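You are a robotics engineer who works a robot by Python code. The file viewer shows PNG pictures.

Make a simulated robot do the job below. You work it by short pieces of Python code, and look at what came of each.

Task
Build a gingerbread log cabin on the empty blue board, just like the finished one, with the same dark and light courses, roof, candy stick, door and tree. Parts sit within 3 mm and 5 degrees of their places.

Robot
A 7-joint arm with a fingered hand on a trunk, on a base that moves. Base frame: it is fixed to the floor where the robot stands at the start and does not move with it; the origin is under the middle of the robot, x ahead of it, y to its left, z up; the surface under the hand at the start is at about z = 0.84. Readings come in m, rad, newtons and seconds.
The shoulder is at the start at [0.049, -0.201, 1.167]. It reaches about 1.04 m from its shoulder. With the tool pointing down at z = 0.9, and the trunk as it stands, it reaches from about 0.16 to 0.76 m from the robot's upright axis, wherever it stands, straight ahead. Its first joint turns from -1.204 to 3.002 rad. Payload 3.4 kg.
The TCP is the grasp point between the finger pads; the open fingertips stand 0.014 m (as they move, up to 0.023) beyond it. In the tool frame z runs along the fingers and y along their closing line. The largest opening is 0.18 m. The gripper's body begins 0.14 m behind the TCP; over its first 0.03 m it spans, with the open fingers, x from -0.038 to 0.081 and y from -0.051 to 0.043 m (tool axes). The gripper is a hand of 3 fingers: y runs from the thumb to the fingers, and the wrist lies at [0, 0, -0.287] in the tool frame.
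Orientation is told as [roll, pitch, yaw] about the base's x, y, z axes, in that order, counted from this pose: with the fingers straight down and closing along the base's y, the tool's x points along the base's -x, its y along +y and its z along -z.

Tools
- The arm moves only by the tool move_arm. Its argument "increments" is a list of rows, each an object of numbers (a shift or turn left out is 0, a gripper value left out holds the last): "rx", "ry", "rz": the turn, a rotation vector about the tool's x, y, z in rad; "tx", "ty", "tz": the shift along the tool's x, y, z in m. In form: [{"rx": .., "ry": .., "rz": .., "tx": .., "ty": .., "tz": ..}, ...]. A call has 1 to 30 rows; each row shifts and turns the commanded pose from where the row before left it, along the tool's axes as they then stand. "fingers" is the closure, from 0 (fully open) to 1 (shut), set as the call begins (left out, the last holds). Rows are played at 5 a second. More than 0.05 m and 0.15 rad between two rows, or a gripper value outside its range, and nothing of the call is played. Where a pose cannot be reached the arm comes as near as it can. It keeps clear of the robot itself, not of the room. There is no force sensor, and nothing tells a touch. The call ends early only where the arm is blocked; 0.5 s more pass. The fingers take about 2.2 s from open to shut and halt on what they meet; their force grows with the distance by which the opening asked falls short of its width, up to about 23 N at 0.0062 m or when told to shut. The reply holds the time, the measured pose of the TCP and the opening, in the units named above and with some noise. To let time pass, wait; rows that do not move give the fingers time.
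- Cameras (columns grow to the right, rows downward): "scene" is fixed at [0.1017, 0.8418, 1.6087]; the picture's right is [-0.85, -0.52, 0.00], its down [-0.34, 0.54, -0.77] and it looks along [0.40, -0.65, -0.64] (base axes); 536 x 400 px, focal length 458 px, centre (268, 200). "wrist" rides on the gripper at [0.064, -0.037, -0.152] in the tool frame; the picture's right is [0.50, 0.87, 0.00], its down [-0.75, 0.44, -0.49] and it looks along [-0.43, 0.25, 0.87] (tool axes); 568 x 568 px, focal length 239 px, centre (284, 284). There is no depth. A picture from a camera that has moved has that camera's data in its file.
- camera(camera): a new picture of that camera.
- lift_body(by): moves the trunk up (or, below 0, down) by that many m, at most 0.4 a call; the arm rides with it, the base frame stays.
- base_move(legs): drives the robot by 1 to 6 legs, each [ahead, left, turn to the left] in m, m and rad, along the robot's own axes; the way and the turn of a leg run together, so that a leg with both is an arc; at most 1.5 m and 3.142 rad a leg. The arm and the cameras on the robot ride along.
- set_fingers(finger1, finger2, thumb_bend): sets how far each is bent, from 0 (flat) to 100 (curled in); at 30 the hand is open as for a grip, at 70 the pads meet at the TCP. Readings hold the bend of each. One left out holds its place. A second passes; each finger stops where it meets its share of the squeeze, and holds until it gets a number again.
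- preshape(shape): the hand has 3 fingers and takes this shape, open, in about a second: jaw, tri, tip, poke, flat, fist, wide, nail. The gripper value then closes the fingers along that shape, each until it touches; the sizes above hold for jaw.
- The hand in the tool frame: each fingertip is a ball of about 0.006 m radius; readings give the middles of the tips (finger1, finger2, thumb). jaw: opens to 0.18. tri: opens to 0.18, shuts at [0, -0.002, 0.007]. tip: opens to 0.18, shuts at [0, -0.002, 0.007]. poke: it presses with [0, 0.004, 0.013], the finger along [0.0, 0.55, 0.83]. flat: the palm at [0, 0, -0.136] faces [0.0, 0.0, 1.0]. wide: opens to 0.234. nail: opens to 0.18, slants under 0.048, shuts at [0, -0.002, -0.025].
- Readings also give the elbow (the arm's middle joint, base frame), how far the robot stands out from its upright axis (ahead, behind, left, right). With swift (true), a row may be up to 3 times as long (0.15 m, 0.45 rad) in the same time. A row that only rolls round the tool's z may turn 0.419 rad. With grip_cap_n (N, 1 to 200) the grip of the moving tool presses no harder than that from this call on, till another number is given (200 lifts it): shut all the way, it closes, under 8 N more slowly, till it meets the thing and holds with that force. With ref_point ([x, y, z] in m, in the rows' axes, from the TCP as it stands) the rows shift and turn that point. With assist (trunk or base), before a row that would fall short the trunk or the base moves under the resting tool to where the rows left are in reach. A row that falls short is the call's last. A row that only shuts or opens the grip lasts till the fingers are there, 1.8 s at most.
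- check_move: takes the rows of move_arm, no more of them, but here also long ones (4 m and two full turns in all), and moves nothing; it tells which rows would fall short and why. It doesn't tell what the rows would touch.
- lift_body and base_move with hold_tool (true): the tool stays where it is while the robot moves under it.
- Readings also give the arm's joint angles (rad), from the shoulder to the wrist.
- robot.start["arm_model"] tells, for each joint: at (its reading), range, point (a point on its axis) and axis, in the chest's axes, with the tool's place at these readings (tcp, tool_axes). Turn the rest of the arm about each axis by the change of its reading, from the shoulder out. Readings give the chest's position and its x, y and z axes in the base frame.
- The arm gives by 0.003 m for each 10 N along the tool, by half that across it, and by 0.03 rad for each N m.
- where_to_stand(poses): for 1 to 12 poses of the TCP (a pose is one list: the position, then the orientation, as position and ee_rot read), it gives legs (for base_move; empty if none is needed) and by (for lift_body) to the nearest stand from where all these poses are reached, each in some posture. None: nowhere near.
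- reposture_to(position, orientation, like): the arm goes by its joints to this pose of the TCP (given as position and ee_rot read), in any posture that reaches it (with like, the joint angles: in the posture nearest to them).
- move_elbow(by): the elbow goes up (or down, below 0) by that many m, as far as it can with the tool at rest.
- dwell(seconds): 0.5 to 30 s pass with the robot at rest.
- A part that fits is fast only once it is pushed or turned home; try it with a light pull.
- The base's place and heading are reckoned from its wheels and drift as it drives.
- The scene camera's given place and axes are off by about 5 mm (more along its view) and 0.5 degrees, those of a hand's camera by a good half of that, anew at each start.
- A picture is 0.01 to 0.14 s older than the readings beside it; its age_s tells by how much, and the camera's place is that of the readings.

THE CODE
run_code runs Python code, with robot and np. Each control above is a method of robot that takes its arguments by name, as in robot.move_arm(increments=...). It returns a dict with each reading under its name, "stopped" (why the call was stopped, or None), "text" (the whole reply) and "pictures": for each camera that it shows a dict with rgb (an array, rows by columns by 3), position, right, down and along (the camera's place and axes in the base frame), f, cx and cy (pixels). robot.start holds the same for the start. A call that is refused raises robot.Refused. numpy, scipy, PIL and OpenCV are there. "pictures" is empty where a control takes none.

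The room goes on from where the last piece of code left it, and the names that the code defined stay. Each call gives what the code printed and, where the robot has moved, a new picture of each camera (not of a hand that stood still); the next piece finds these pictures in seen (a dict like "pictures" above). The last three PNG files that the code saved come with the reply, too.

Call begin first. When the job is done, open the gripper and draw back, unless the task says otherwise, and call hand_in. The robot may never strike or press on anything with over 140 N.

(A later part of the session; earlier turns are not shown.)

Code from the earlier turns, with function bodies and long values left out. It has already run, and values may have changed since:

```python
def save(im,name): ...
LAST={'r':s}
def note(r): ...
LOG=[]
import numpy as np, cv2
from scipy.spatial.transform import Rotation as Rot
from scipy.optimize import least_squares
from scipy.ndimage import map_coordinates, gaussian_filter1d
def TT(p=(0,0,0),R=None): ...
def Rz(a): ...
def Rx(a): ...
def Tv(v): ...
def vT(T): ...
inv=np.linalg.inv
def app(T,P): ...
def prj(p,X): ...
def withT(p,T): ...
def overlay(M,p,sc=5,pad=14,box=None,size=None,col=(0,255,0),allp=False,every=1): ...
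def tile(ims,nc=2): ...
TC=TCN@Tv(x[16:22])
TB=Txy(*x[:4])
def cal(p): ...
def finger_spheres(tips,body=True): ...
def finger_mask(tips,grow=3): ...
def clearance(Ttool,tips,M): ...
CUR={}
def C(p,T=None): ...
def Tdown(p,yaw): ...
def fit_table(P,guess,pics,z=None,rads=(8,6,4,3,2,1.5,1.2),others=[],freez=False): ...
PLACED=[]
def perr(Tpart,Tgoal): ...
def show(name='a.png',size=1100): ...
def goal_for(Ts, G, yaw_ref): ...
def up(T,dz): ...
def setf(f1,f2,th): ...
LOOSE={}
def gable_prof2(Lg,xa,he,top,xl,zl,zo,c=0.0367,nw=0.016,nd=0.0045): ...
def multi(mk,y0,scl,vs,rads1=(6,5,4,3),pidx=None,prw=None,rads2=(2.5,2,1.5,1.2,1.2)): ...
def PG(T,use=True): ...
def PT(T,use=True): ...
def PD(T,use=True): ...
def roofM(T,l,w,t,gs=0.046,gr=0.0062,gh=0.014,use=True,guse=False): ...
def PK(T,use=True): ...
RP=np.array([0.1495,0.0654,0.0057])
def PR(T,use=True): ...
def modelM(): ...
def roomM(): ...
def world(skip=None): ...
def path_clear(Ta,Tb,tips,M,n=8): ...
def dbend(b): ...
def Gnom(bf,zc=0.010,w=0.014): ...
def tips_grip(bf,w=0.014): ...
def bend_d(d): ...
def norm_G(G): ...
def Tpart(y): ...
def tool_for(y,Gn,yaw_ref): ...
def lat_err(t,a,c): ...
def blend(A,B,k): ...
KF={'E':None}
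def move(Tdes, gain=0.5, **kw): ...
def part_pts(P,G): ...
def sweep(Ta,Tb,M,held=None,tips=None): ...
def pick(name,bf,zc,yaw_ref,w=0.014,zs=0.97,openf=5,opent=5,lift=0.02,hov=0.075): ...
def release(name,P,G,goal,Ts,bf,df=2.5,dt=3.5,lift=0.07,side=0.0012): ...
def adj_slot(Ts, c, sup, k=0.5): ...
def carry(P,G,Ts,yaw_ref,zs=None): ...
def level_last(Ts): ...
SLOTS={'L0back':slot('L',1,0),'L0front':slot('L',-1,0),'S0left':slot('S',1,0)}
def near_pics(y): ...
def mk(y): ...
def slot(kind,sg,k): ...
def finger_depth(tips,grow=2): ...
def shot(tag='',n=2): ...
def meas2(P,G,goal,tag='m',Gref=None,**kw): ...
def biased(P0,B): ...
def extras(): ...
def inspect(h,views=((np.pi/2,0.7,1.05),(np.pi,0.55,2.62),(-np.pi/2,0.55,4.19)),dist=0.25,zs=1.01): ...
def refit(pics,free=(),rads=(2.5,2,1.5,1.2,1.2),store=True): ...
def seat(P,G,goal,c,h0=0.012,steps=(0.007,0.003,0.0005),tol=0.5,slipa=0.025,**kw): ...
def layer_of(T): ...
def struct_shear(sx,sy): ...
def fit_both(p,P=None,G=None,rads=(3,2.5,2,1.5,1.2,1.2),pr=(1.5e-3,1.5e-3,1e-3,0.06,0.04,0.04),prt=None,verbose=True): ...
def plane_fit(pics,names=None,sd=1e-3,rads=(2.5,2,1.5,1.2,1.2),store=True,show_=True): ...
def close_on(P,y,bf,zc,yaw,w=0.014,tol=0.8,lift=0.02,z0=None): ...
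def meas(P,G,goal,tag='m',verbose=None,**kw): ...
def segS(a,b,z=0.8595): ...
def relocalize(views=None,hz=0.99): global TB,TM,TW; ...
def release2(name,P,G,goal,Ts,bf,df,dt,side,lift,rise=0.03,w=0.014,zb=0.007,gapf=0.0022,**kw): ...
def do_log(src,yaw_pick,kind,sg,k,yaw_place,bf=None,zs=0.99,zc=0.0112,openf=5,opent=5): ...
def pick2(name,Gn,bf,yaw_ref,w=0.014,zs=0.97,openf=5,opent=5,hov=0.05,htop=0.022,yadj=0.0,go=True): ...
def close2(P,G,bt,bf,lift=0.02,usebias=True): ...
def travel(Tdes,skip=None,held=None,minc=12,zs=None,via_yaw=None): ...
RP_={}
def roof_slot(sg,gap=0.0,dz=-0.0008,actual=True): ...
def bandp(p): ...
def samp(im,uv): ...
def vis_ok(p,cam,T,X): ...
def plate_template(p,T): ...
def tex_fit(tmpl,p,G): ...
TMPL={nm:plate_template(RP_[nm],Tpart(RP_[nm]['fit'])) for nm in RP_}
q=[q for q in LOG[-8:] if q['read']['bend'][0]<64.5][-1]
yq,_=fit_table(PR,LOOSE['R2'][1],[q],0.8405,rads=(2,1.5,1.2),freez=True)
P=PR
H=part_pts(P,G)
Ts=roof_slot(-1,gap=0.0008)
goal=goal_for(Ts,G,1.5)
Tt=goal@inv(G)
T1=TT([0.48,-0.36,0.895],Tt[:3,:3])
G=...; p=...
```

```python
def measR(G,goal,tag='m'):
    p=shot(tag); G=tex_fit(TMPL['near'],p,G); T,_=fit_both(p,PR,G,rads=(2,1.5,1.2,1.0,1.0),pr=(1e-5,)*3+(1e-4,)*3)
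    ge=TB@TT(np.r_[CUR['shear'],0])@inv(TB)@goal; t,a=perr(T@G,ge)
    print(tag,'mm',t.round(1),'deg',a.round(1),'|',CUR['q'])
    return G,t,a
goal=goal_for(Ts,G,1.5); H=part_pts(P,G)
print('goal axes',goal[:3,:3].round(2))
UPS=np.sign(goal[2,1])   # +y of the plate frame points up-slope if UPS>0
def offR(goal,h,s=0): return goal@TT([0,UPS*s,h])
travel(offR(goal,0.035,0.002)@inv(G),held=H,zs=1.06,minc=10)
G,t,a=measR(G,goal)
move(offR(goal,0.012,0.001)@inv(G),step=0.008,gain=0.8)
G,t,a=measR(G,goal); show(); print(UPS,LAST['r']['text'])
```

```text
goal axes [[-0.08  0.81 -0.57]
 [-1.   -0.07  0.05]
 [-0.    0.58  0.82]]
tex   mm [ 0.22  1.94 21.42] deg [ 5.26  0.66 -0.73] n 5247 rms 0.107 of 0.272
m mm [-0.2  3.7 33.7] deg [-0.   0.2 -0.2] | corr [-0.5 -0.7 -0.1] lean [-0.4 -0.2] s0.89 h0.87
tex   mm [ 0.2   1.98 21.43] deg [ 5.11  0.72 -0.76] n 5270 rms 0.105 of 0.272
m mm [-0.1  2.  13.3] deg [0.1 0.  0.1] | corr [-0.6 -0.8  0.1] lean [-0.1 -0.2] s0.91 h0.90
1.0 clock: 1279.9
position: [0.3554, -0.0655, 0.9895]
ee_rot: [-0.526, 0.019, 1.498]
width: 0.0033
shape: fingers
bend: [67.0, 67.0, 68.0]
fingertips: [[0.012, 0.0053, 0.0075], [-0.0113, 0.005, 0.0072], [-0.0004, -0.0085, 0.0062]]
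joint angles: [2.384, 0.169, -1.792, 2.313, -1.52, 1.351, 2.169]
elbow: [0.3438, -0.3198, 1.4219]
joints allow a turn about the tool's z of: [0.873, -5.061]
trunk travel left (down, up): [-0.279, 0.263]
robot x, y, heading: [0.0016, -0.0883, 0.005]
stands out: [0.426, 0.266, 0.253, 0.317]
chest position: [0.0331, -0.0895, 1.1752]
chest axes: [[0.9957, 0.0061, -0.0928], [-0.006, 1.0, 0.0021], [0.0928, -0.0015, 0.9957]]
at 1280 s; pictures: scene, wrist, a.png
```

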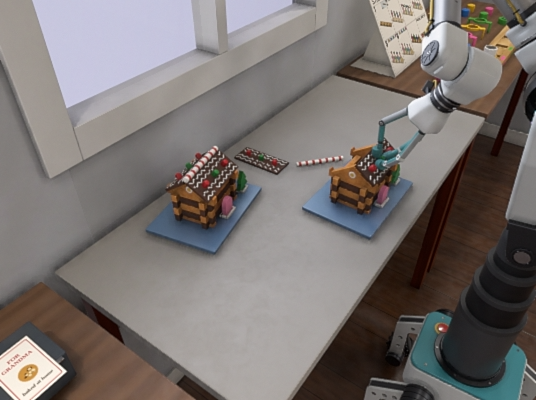

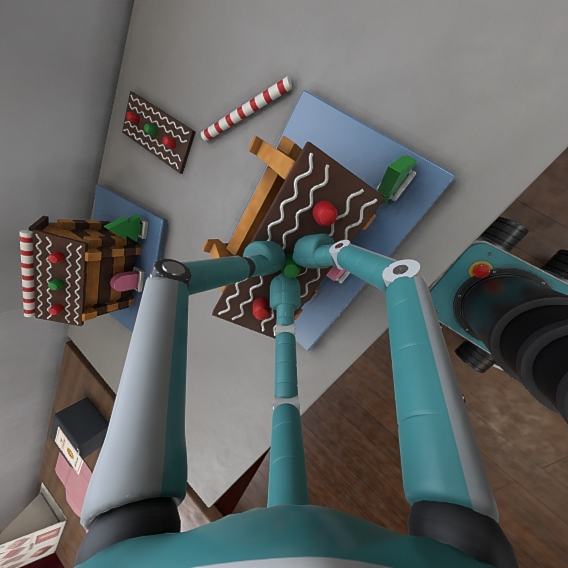

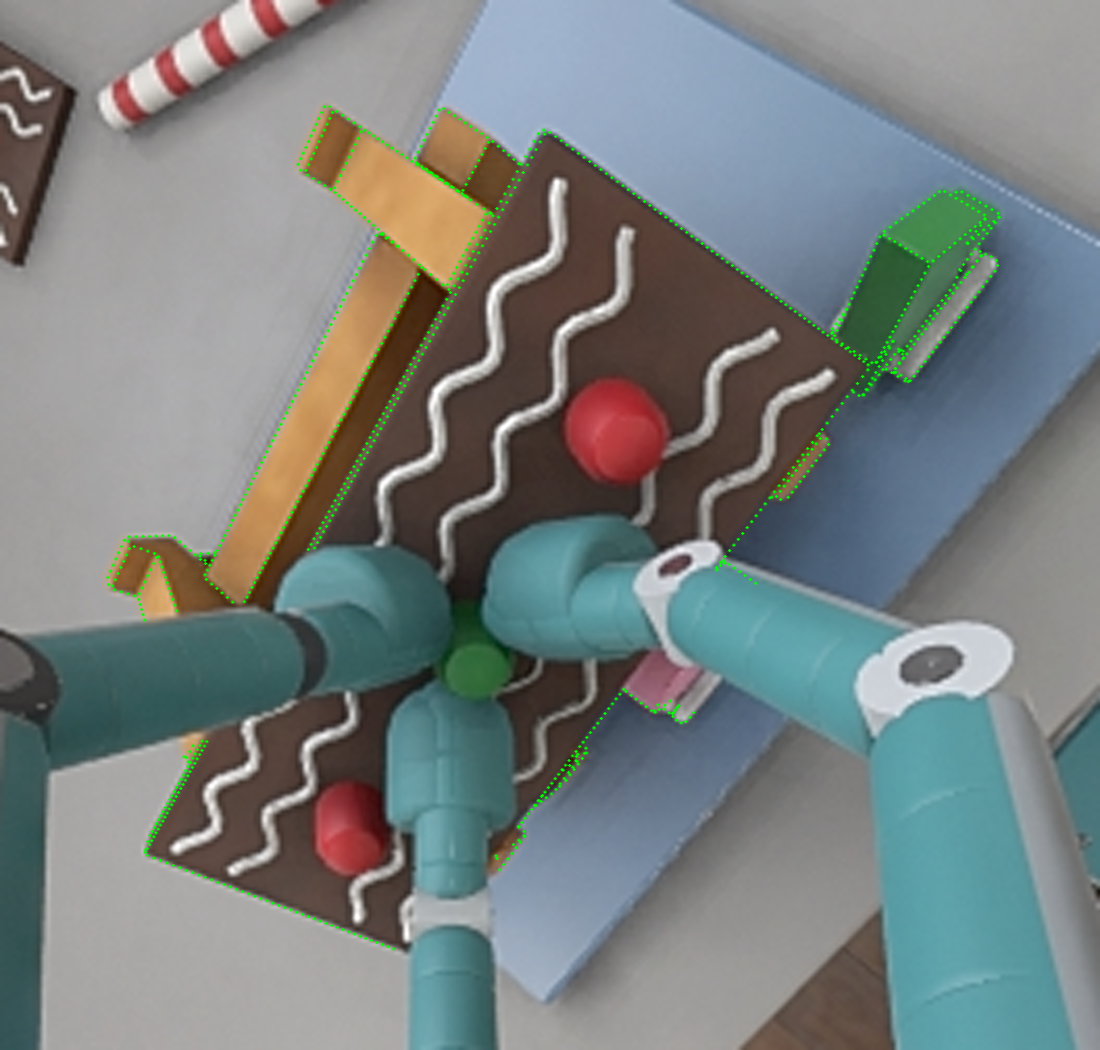

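```python
def seatR(G,goal,steps=((0.007,0.0008),(0.0035,0.0005),(0.0012,0.0003))):
    G0=G.copy()
    for hh,s in steps:
        move(offR(goal,hh,s)@inv(G),step=0.0025,gain=0.5); G,t,a=measR(G,goal,'down%.1f'%(hh*1e3)); CUR['G']=G
        d=vT(inv(G0)@G)
        if np.abs(d[3:]).max()>0.02 or t[1]*UPS<-0.9: show(); raise RuntimeError('check %s'%d)
    show(); return G,t,a
G,t,a=seatR(G,goal)
```

```text
tex   mm [ 0.2   2.   21.45] deg [ 5.05  0.75 -0.77] n 5275 rms 0.105 of 0.272
down7.0 mm [-0.9  0.4  6.7] deg [0.  0.  0.1] | corr [-0.5 -0.8  0. ] lean [-0.4 -0.1] s0.85 h0.87
tex   mm [ 0.2   1.99 21.43] deg [ 5.07  0.74 -0.77] n 5275 rms 0.104 of 0.272
down3.5 mm [-0.6  0.2  2.9] deg [-0.  0.  0.] | corr [-0.4 -0.6 -0.6] lean [-0.2 -0.2] s0.90 h0.89
tex   mm [ 0.18  2.11 21.22] deg [ 4.48  0.9  -0.75] n 5273 rms 0.105 of 0.272
down1.2 mm [-1.1  0.1  1.1] deg [-0.5  0.2  0.1] | corr [-0.7 -1.  -0.2] lean [-0.  -0.2] s0.87 h0.87
at 1284 s; pictures: scene, wrist, a.png
```

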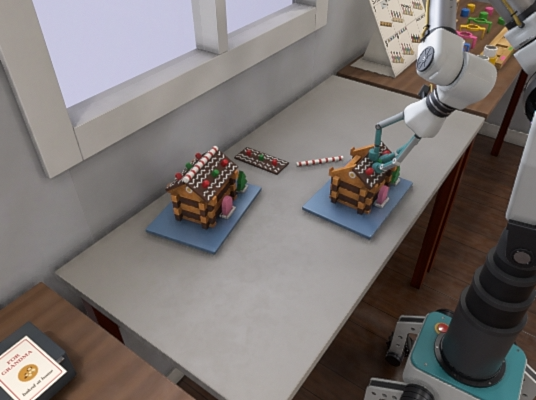

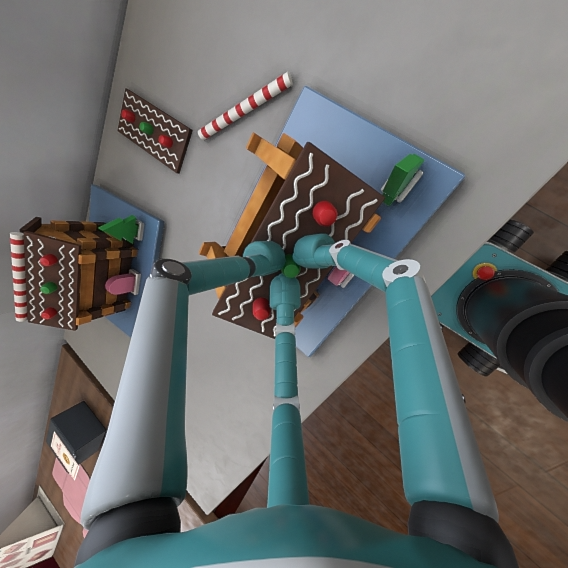

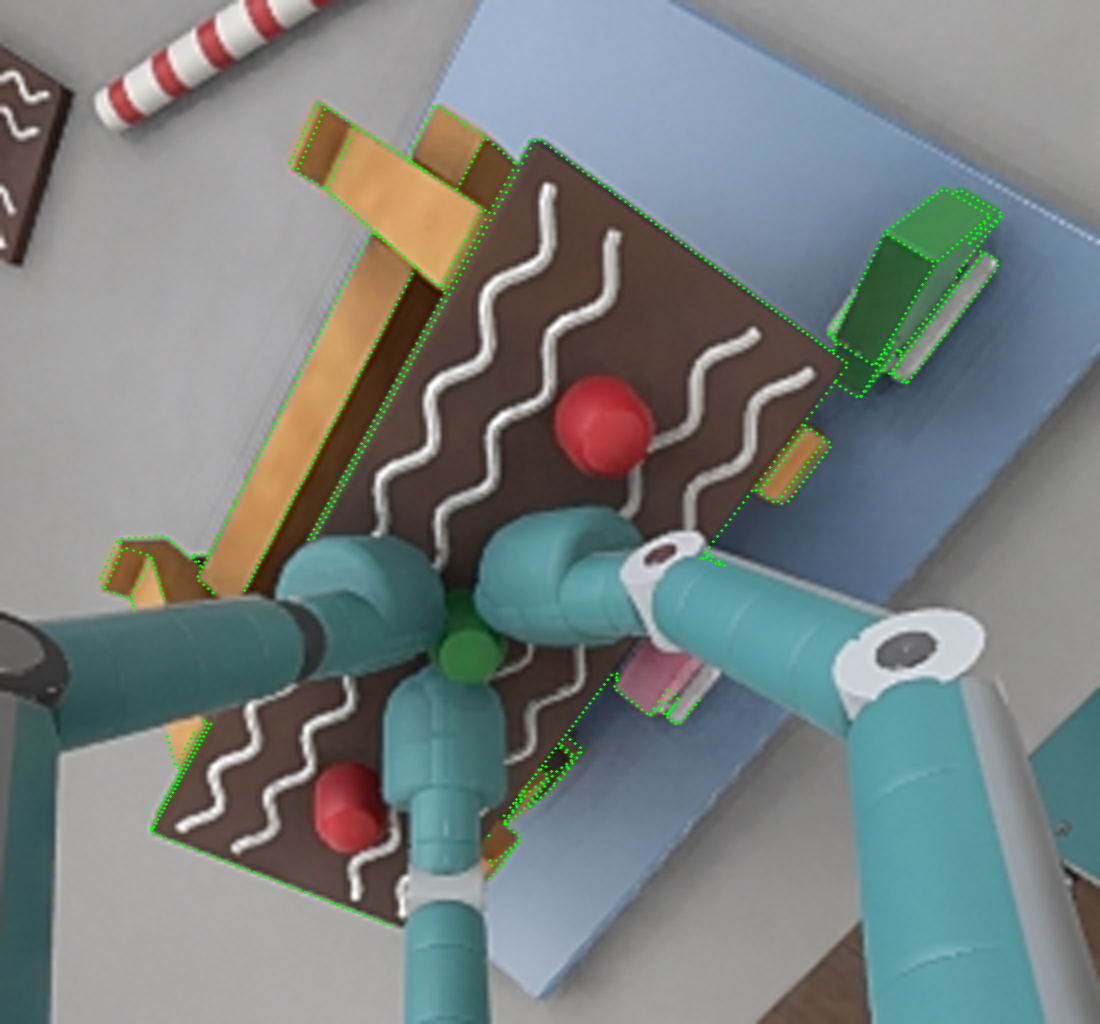

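```python
setf(63,63,63); G2,t,a=measR(G,goal,'released')
Tp=inv(TB)@CUR['T']@G2
move(CUR['T']@TT([0,0,-0.02]),step=0.005,gain=1.0); move(CUR['T']@TT([0,0,-0.03]),step=0.015)
p=shot('after')
SLOTS['Rfront']=roof_slot(-1,actual=False)
if (inv(SLOTS['Rfront'])@Tp)[0,0]<0: Tp=Tp@TT(R=Rz(np.pi))
print([v.round(2) for v in perr(Tp,SLOTS['Rfront'])])
PLACED.append(('Rfront',PR,Tp))
T,_=fit_both(p,rads=(2,1.5,1.2,1.0,1.0)); print(CUR['q']); show()
```

```text
setf [63.0, 63.0, 63.0] [[19.0, 11.0, 8.1], [-19.8, 11.5, 6.4], [0.3, -23.4, 7.2]] w 0.0251 None
tex   mm [ 0.14  0.23 22.9 ] deg [ 4.64  0.97 -0.41] n 5509 rms 0.101 of 0.264
released mm [-1.2 -0.4 -0.9] deg [-0.4  0.3  0.4] | corr [-0.8 -0.4  0.9] lean [ 2.  -0.3] s0.85 h0.86
[array([ 1.27, -1.66, -1.77]), array([ 0.38,  0.12, -0.28])]
corr [-0.7  0.3  0.6] lean [ 0.5 -0.1] s0.83
at 1289 s; pictures: scene, wrist, a.png
```

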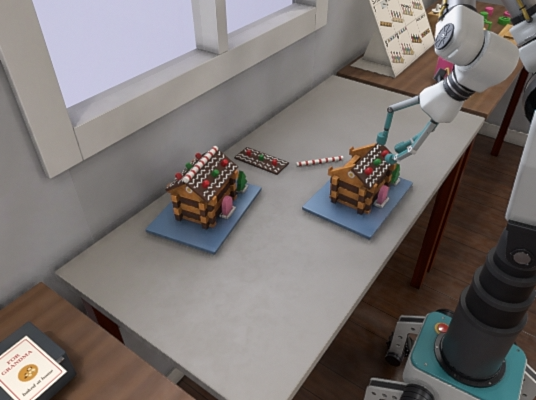

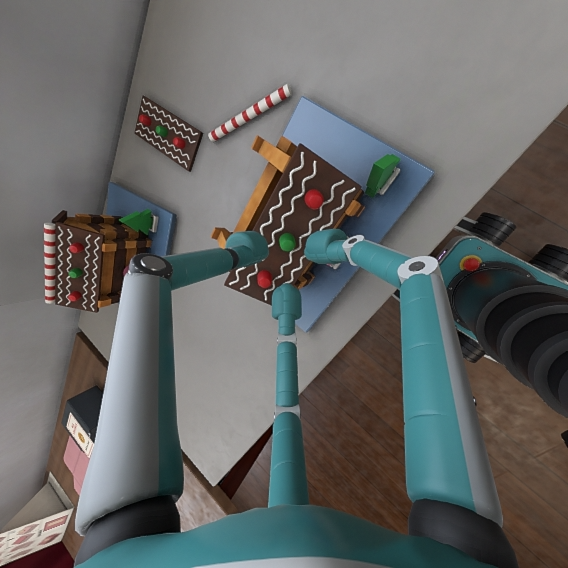

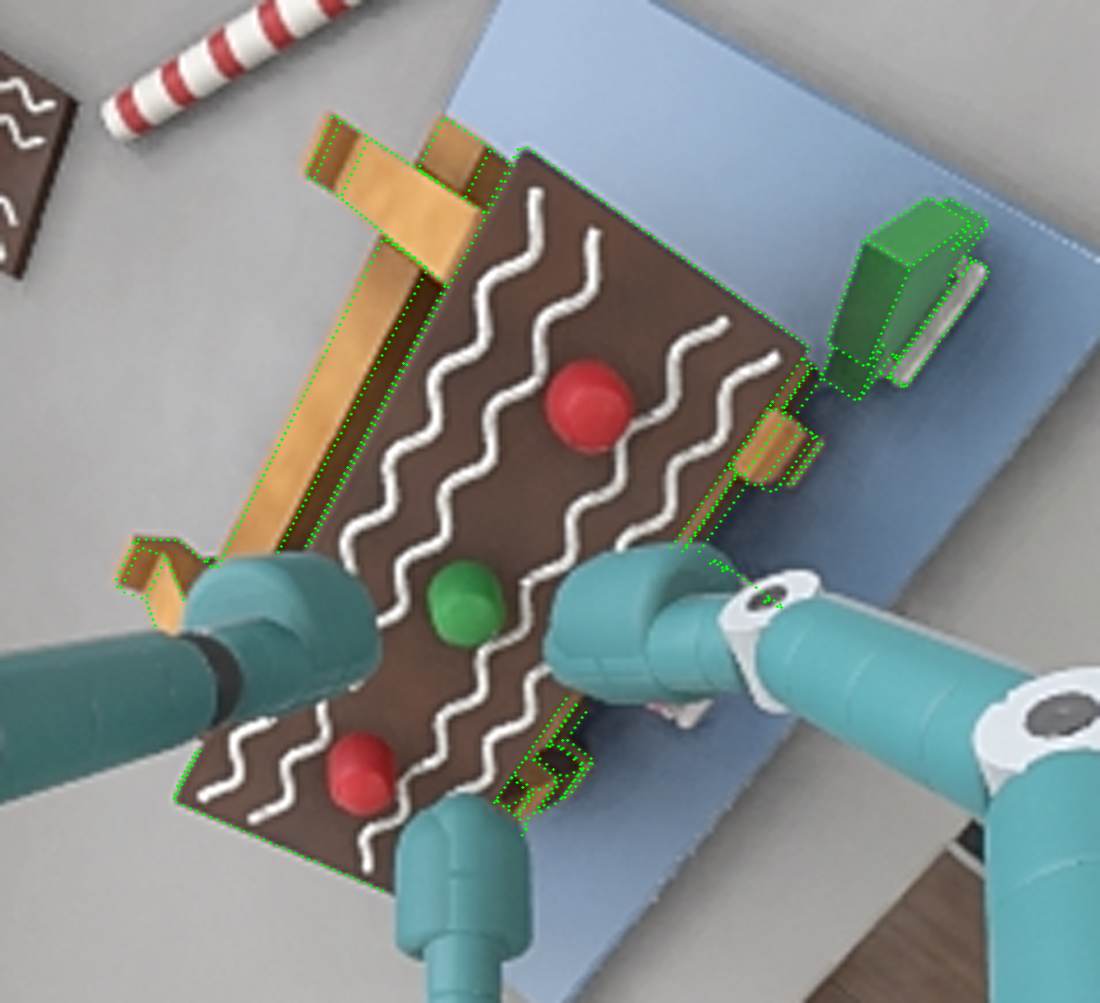

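```python
move(Tdown([0.38,-0.07,1.08],1.5),step=0.02,astep=0.08); CUR['yaw']=1.5
pics=inspect(0.06,zs=1.08,dist=0.27)
SAVE=list(PLACED)
# start the refit from a leaning stack
PLACED[:]=[(n,P_,T if n in('door','tree','Rfront') else TT([0.0015*layer_of(T)/8,0,0])@T) for n,P_,T in PLACED]
B=refit(pics,free=('S3left','S3right'),rads=(3,2.5,2,1.5,1.2,1.2)); save(tile([overlay(*b_,size=620,pad=20) for b_ in B]),'a.png')
```

```text
grip 0.0 w 0.1798 [30.0, 30.0, 29.0] [[0.0844, 0.0479, 0.0066], [-0.084, 0.0481, 0.0072], [0.0, -0.096, 0.0068]]
grip 0.75 w 0.0442 [60.0, 60.0, 60.0] [[0.0253, 0.0138, 0.0071], [-0.0247, 0.0143, 0.0066], [-0.0001, -0.0292, 0.0068]]
fit n=7383 med=0.20 inl=0.83
L0back    mm [-0.68  0.05 -0.27] deg [-0.  -0.  -0.3]
L0front   mm [-0.6   0.49 -0.29] deg [-0.   -0.   -0.33]
S0left    mm [-0.3  -0.34 -0.3 ] deg [-0.    0.   -0.08]
S0right   mm [-0.69  0.12 -0.27] deg [-0.   -0.   -0.22]
door      mm [-0.2  -1.64  0.83] deg [ 0.74 -0.64 -0.03]
tree      mm [ 0.74 -0.02  0.48] deg [ 0.   -0.26 -0.3 ]
L1back    mm [ 0.41  0.06 -0.32] deg [ 0.   -0.   -0.12]
L1front   mm [ 0.54  0.6  -0.31] deg [-0.  -0.  -0.2]
S1left    mm [ 0.64  0.33 -0.29] deg [ 0.   -0.   -0.31]
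S1right   mm [ 0.19  0.63 -0.31] deg [-0.   -0.   -0.28]
L2back    mm [ 0.7  -0.93 -0.32] deg [ 0.   -0.   -0.37]
L2front   mm [ 0.85 -0.68 -0.31] deg [ 0.   -0.   -0.42]
S2left    mm [ 1.5   0.9  -0.28] deg [ 0.   -0.   -0.39]
S2right   mm [ 0.87  1.13 -0.33] deg [ 0.   0.  -0.3]
L3back    mm [ 0.76 -2.21 -0.44] deg [ 0.    0.   -0.37]
L3front   mm [ 0.44 -2.   -0.33] deg [-0.   -0.   -0.36]
S3right   mm [ 2.15  0.17 -0.85] deg [-0.01 -0.1  -0.3 ]
S3left    mm [ 2.82  0.22 -0.88] deg [ 0.02 -0.06 -0.2 ]
Rfront    mm [ 0.96 -2.46 -0.52] deg [ 0.    0.24 -0.35]
at 1317 s; pictures: scene, wrist, a.png
```

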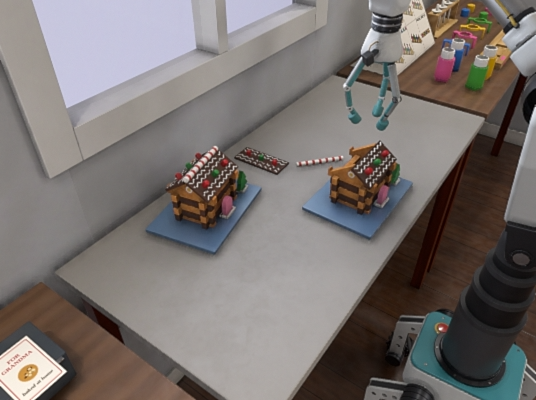

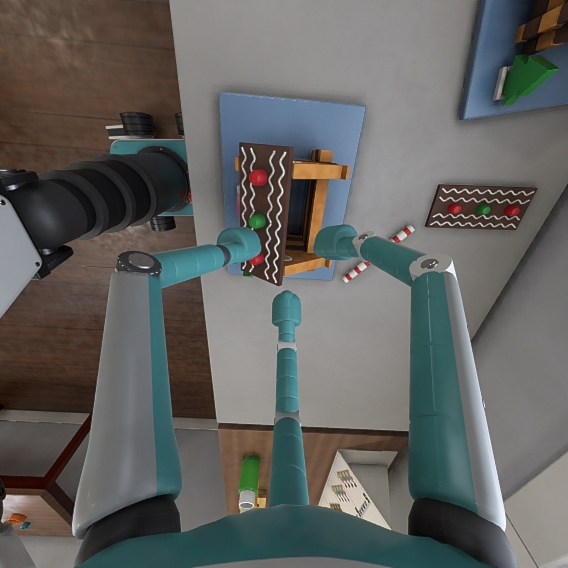

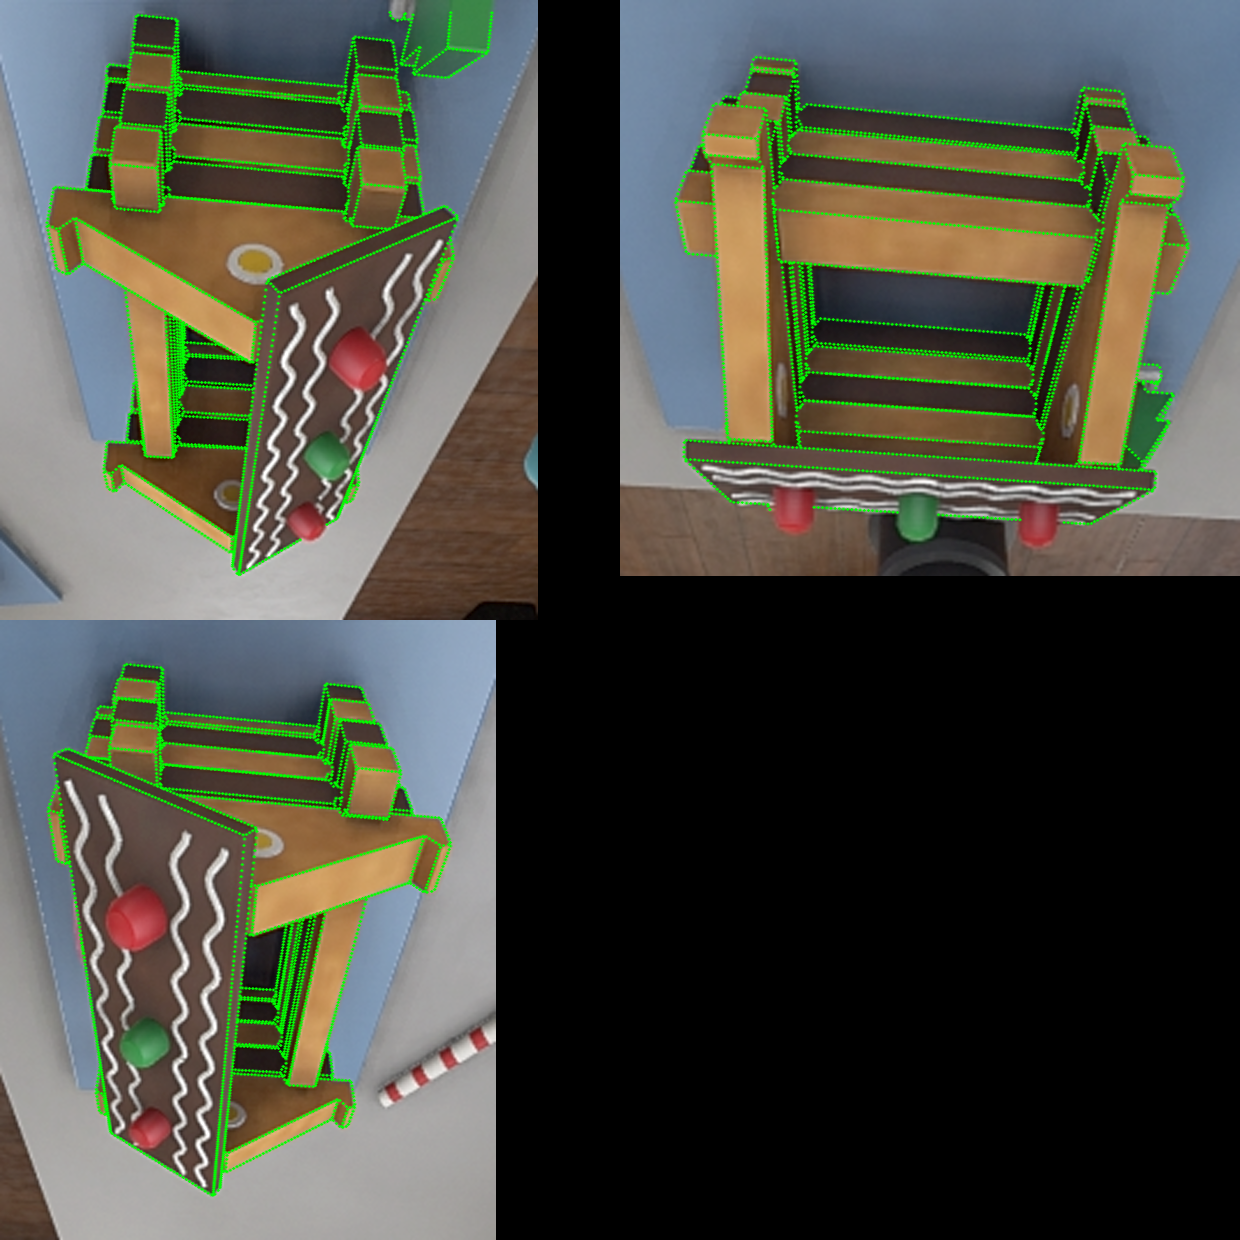

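```python
setf(62,62,60)
tp=np.array(LAST['r']['fingertips']); yf=0.012
def Tpush(xb,z=0.072): return TB@Tdown([xb+yf,0,z+0.007],np.pi/2)   # xb: ball centre of the two fingers, board frame
for xb in(0.066,0.062,0.058,0.054,0.050): print(xb,clearance(Tpush(xb),tp,world()))
travel(up(Tpush(0.066),0.08),zs=1.07,via_yaw=1.5)
print(sweep(CUR['T'],Tpush(0.066),world()))
p=shot('n'); T,_=fit_both(p,rads=(2,1.5,1.2,1.0,1.0)); print(CUR['q'])
move(Tpush(0.066),step=0.015); p=shot('n')
TOP=['L2back','L2front','S2left','S2right','L3back','L3front','S3left','S3right','Rfront']
plane_fit([p],names=TOP,sd=0.7e-3,rads=(1.5,1.2,1.0,1.0),store=False); print((inv(TB)@CUR['T'])[:3,3]); show()
```

```text
setf [62.0, 62.0, 60.0] [[21.7, 12.4, 6.8], [-21.1, 11.6, 7.0], [-0.1, -29.2, 6.8]] w 0.031 None
0.066 (np.float64(3.7), 68, 0, 3)
0.062 (np.float64(-0.2), 68, 0, 3)
0.058 (np.float64(-4.0), 68, 0, 3)
0.054 (np.float64(-7.7), 68, 0, 2)
0.05 (np.float64(-11.7), 68, 0, 2)
(3.7, 68)
corr [-0.4  0.1 -0.2] lean [ 0.2 -0.5] s0.89
L2back[1.  0.6] L2front[0.8 0.9] S2left[1.5 1.1] S2right[0.9 1.1] L3back[2.4 1. ] L3front[2.5 0.6] S3right[ 2.3 -0.1] S3left[ 2.8 -0.1] Rfront[2.9 1. ] corr [-0.4 -0.6 -0.1] inl 0.83
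[0.07827 0.00039 0.07781]
at 1326 s; pictures: scene, wrist, a.png
```

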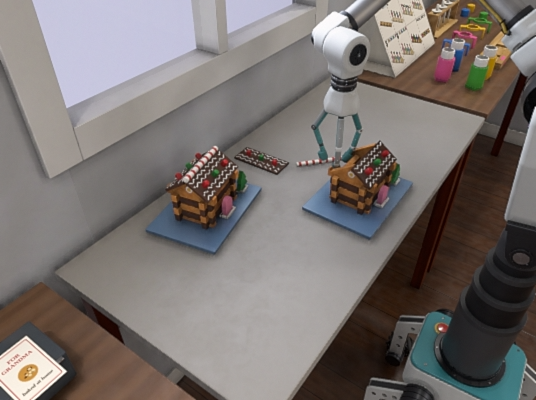

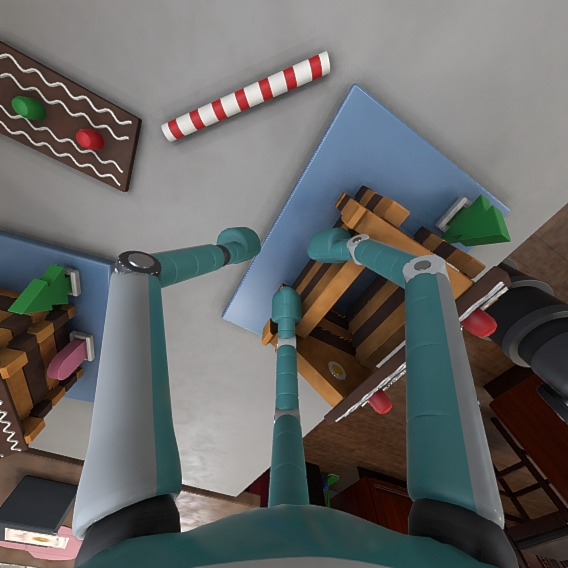

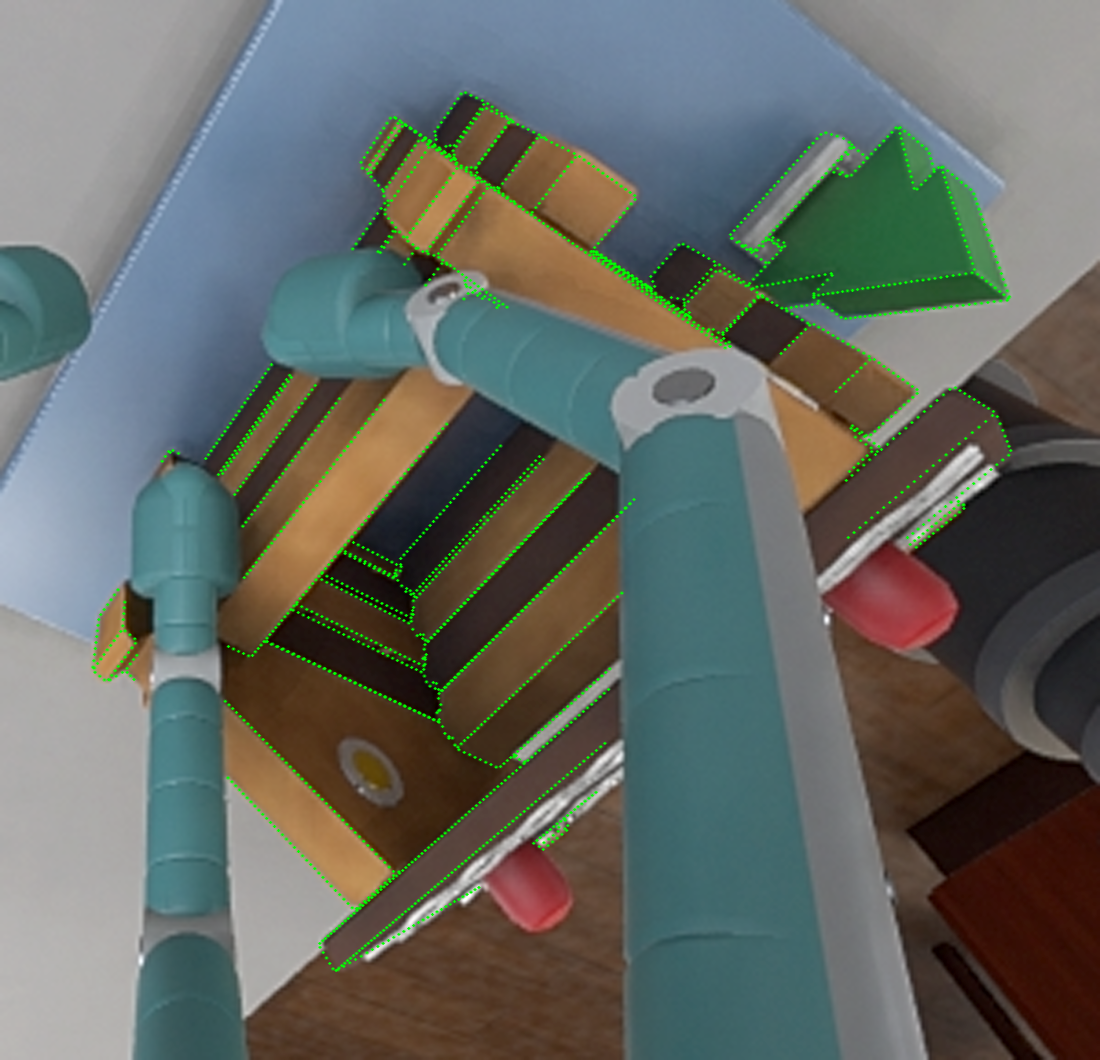

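```python
Mo=[pr for n,P_,T in PLACED if n!='L3back' for pr in P_(TB@T)]
print([clearance(Tpush(xb),tp,Mo) for xb in(0.06,0.055,0.05)])
T0=CUR['T'].copy(); xb=(inv(TB)@T0)[0,3]-yf; dirx=-TB[:3,0]
def pstep(d):
    note(robot.move_arm(increments=[dict(zip(('tx','ty','tz'),CUR['T'][:3,:3].T@dirx*d))])); KF['E']=None
    p=shot('n'); o=plane_fit([p],names=TOP,sd=0.7e-3,rads=(2,1.5,1.2,1.0),store=False,show_=False)
    print('xb %.1f'%(((inv(TB)@CUR['T'])[0,3]-yf)*1e3),' '.join('%s %.1f'%(k,v[0]) for k,v in o.items())); return o
o=pstep(0.002)
for k in range(14):
    o=pstep(0.001)
    if o['L3back'][0]<1.7: break
show()
```

```text
[(np.float64(5.1), 15, 0, 4), (np.float64(4.9), 15, 0, 18), (np.float64(3.6), 15, 0, 18)]
xb 64.4 L2back 1.0 L2front 0.8 S2left 1.5 S2right 0.9 L3back 2.4 L3front 2.5 S3right 2.3 S3left 2.8 Rfront 2.8
xb 63.5 L2back 1.0 L2front 0.9 S2left 1.6 S2right 0.9 L3back 2.4 L3front 2.6 S3right 2.3 S3left 2.9 Rfront 1.3
xb 63.3 L2back 1.1 L2front 0.9 S2left 1.6 S2right 0.9 L3back 2.5 L3front 2.6 S3right 2.4 S3left 3.0 Rfront 1.4
xb 61.5 L2back 1.0 L2front 0.9 S2left 1.6 S2right 0.9 L3back 2.5 L3front 2.6 S3right 2.4 S3left 2.9 Rfront 3.1
xb 60.6 L2back 1.0 L2front 0.8 S2left 1.7 S2right 0.9 L3back 2.4 L3front 2.6 S3right 2.3 S3left 2.8 Rfront 3.0
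xb 59.8 L2back 1.0 L2front 0.8 S2left 1.7 S2right 0.9 L3back 2.4 L3front 2.6 S3right 2.3 S3left 2.9 Rfront 3.0
xb 58.9 L2back 1.0 L2front 0.8 S2left 1.7 S2right 0.9 L3back 2.4 L3front 2.6 S3right 2.3 S3left 2.9 Rfront 3.0
xb 58.1 L2back 1.1 L2front 0.9 S2left 1.7 S2right 0.9 L3back 2.5 L3front 2.5 S3right 2.5 S3left 2.9 Rfront 1.2
xb 57.1 L2back 1.0 L2front 0.9 S2left 1.7 S2right 0.9 L3back 2.4 L3front 2.4 S3right 2.4 S3left 2.8 Rfront 2.6
xb 55.6 L2back 0.9 L2front 0.8 S2left 1.7 S2right 0.9 L3back 1.4 L3front 2.4 S3right 1.5 S3left 1.7 Rfront 1.8
at 1337 s; pictures: scene, wrist, a.png
```

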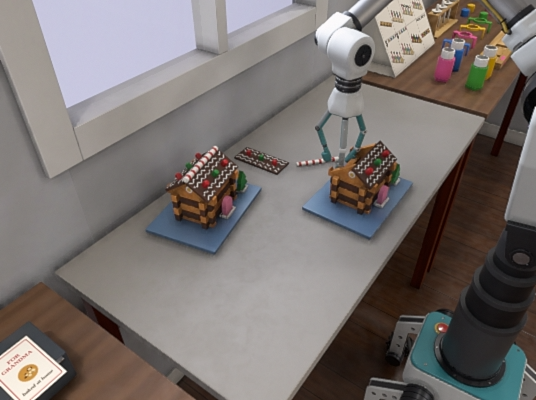

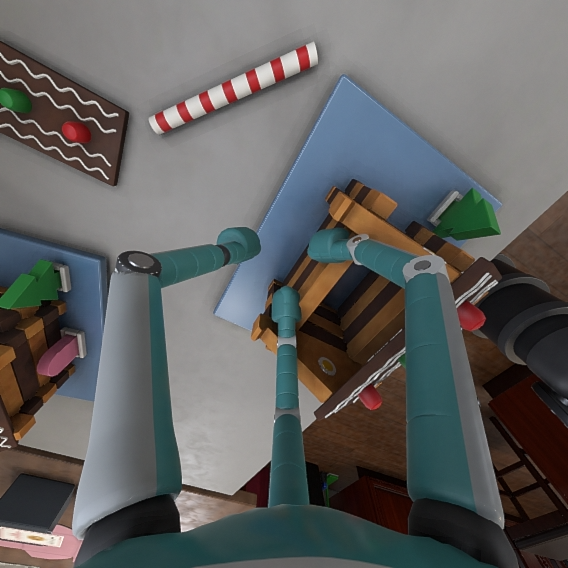

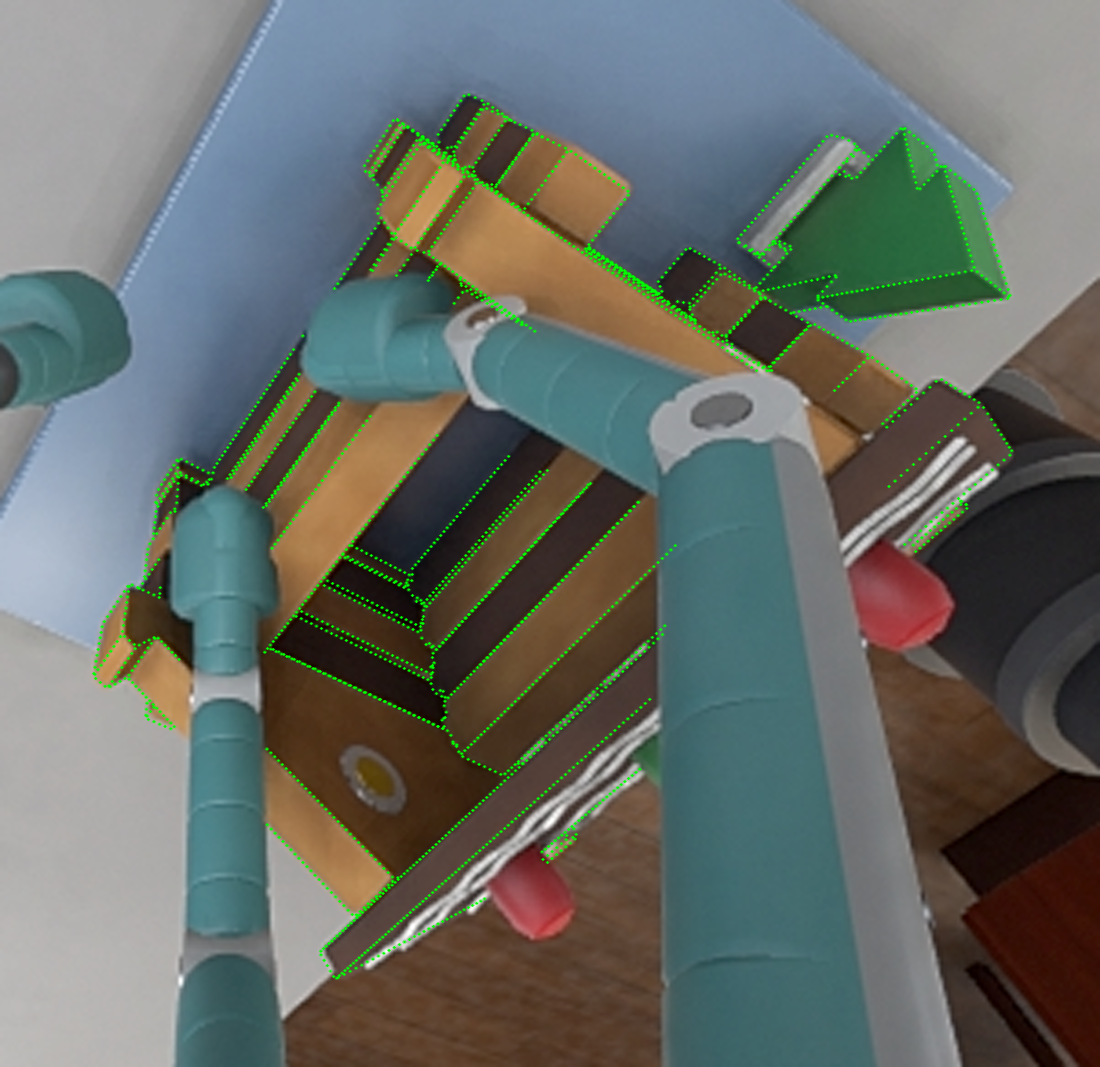

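```python
TOP=['S1left','S1right','L2back','L2front','S2left','S2right','L3back','L3front','S3left','S3right','Rfront']
def pstore(): plane_fit([CUR['p']],names=TOP,sd=0.7e-3,rads=(1.5,1.2,1.0,1.0),store=True,show_=False)
pstore()
for k in range(4):
    o=pstep(0.0007); pstore()
    if (o['S3left'][0]+o['S3right'][0])/2<0.6 or o['L3back'][0]<-0.4: break
show()
```

```text
xb 55.4 S1left 0.6 S1right 0.2 L2back 0.9 L2front 0.7 S2left 1.6 S2right 0.9 L3back 1.2 L3front 2.3 S3right 1.4 S3left 1.5 Rfront 1.6
xb 54.6 S1left 0.5 S1right 0.2 L2back 0.8 L2front 0.6 S2left 1.3 S2right 0.9 L3back 0.7 L3front 2.0 S3right 2.1 S3left 1.1 Rfront 2.4
xb 53.9 S1left 0.5 S1right 0.2 L2back 0.8 L2front 0.3 S2left 0.3 S2right 0.9 L3back 1.4 L3front 1.1 S3right 2.3 S3left 0.1 Rfront 1.9
xb 53.4 S1left 0.7 S1right 0.3 L2back 0.3 L2front 0.3 S2left 0.8 S2right 0.9 L3back -0.6 L3front 0.5 S3right 2.0 S3left -0.4 Rfront 1.2
at 1342 s; pictures: scene, wrist, a.png
```

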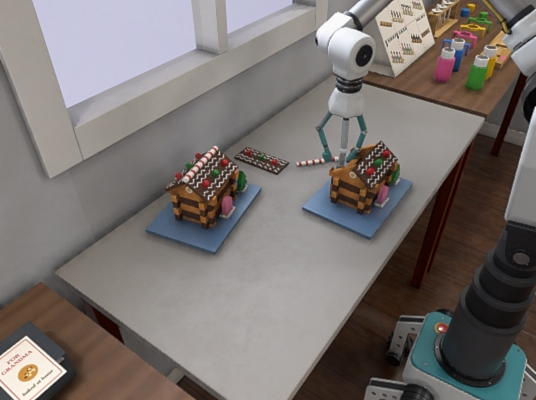

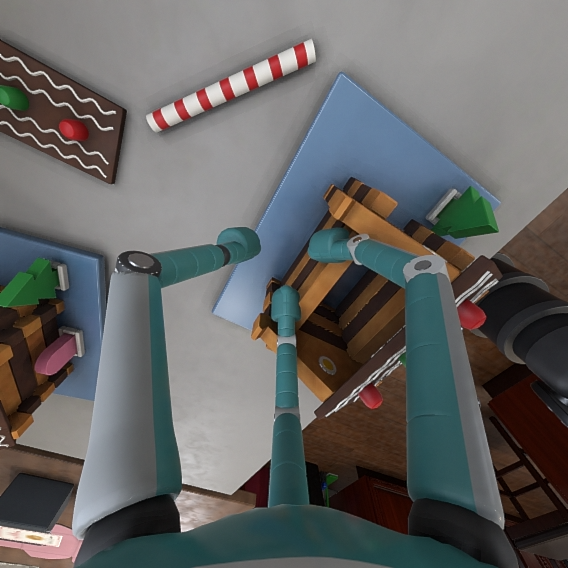

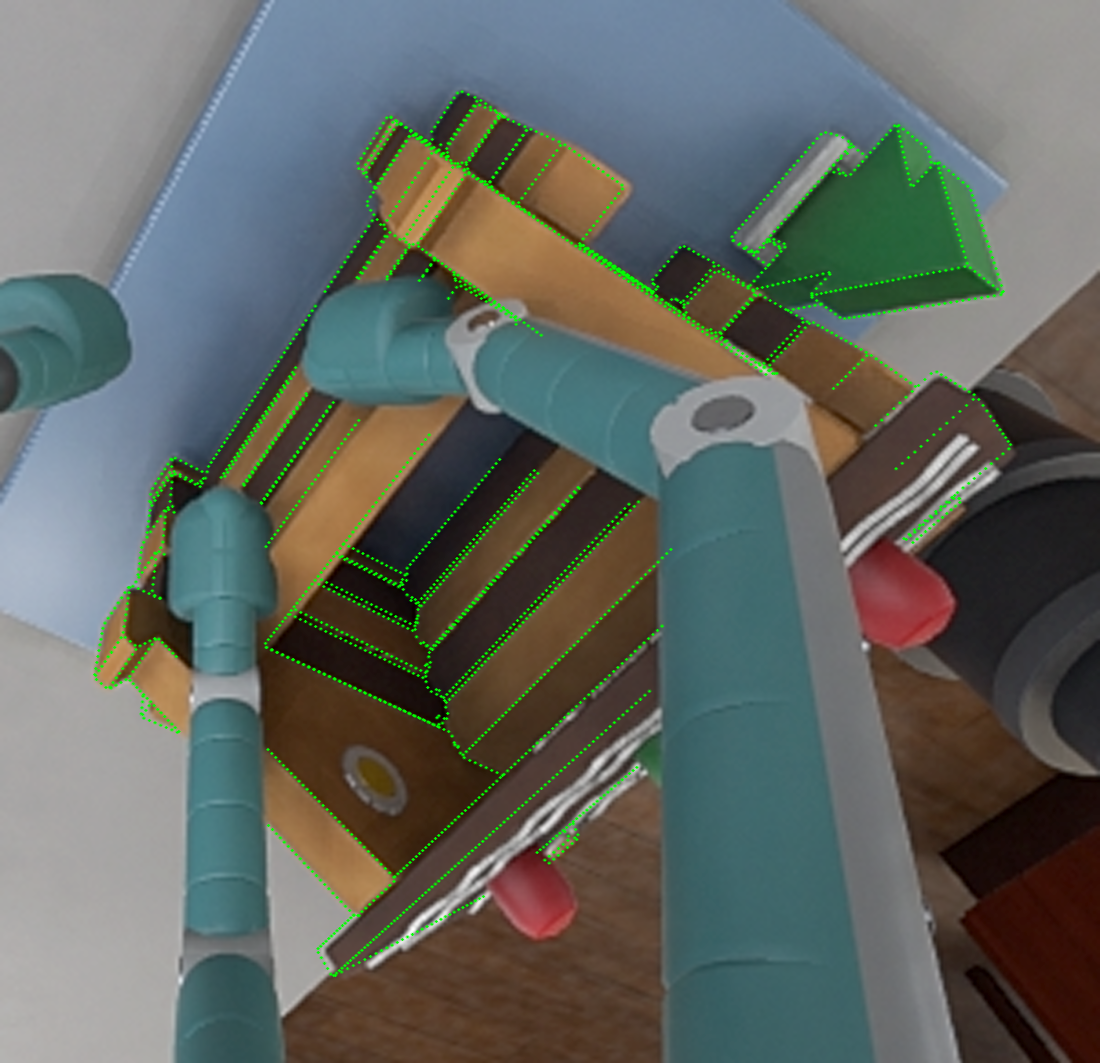

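```python
move(TT(-dirx*0.015)@CUR['T'],step=0.005,gain=1.0); move(up(CUR['T'],0.13),step=0.02)
def reset_top(x):
    for j,(n,P_,T) in enumerate(PLACED):
        if n in x: S_=SLOTS[n]; PLACED[j]=(n,P_,TT([x[n][0]/1e3,x[n][1]/1e3,0.0003 if n[0]=='R' else -0.0003])@S_)
reset_top(dict(L2back=(0.3,0.8),L2front=(0.3,0.9),S2left=(0.2,1),S2right=(0.2,1.1),L3back=(-0.7,0.9),L3front=(0.3,0.6),S3left=(-0.4,0.2),S3right=(-0.4,0.2),Rfront=(-0.3,1)))
pics=inspect(0.06,zs=1.08,dist=0.27)
B=refit(pics,free=('S3left','S3right'),rads=(3,2.5,2,1.5,1.2,1.2)); save(tile([overlay(*b_,size=620,pad=20) for b_ in B]),'a.png')
```

```text
grip 0.0 w 0.1801 [30.0, 30.0, 28.0] [[0.084, 0.0478, 0.0079], [-0.0842, 0.0487, 0.0086], [-0.0008, -0.0953, 0.0078]]
grip 0.75 w 0.0442 [60.0, 60.0, 60.0] [[0.0249, 0.0137, 0.0066], [-0.0251, 0.0135, 0.0071], [0.0001, -0.0283, 0.0074]]
fit n=7511 med=0.22 inl=0.82
L0back    mm [-0.65 -0.05 -0.26] deg [-0.   -0.   -0.27]
L0front   mm [-0.57  1.1  -0.31] deg [-0.   -0.    0.39]
S0left    mm [-0.28 -0.43 -0.31] deg [-0.    0.   -0.02]
S0right   mm [-0.6   0.15 -0.27] deg [-0.   -0.   -0.21]
door      mm [-0.2  -1.64  0.83] deg [ 0.74 -0.64 -0.03]
tree      mm [ 0.82 -0.21  0.42] deg [-0.06 -0.32 -0.27]
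L1back    mm [ 0.42  0.02 -0.3 ] deg [-0.   0.  -0.1]
L1front   mm [ 0.52  0.47 -0.3 ] deg [-0.   -0.   -0.25]
S1left    mm [ 0.59  0.32 -0.28] deg [ 0.    0.   -0.21]
S1right   mm [ 0.15  0.62 -0.31] deg [-0.    0.   -0.25]
L2back    mm [ 0.76 -0.19 -0.32] deg [-0.   -0.   -0.08]
L2front   mm [ 0.88  0.12 -0.31] deg [-0.   -0.   -0.12]
S2left    mm [-0.58  0.78 -0.29] deg [ 0.   -0.   -0.12]
S2right   mm [-0.55  0.95 -0.34] deg [ 0.    0.   -0.08]
L3back    mm [ 0.86  0.82 -0.45] deg [ 0.    0.   -0.03]
L3front   mm [-0.07 -0.11 -0.31] deg [-0.   -0.   -0.06]
S3right   mm [-0.61 -0.06 -0.95] deg [ 0.03 -0.13 -0.08]
S3left    mm [-0.56 -0.01 -1.  ] deg [-0.03 -0.13  0.05]
Rfront    mm [0.67 0.12 1.21] deg [ 0.08  0.04 -0.1 ]
at 1371 s; pictures: scene, wrist, a.png
```

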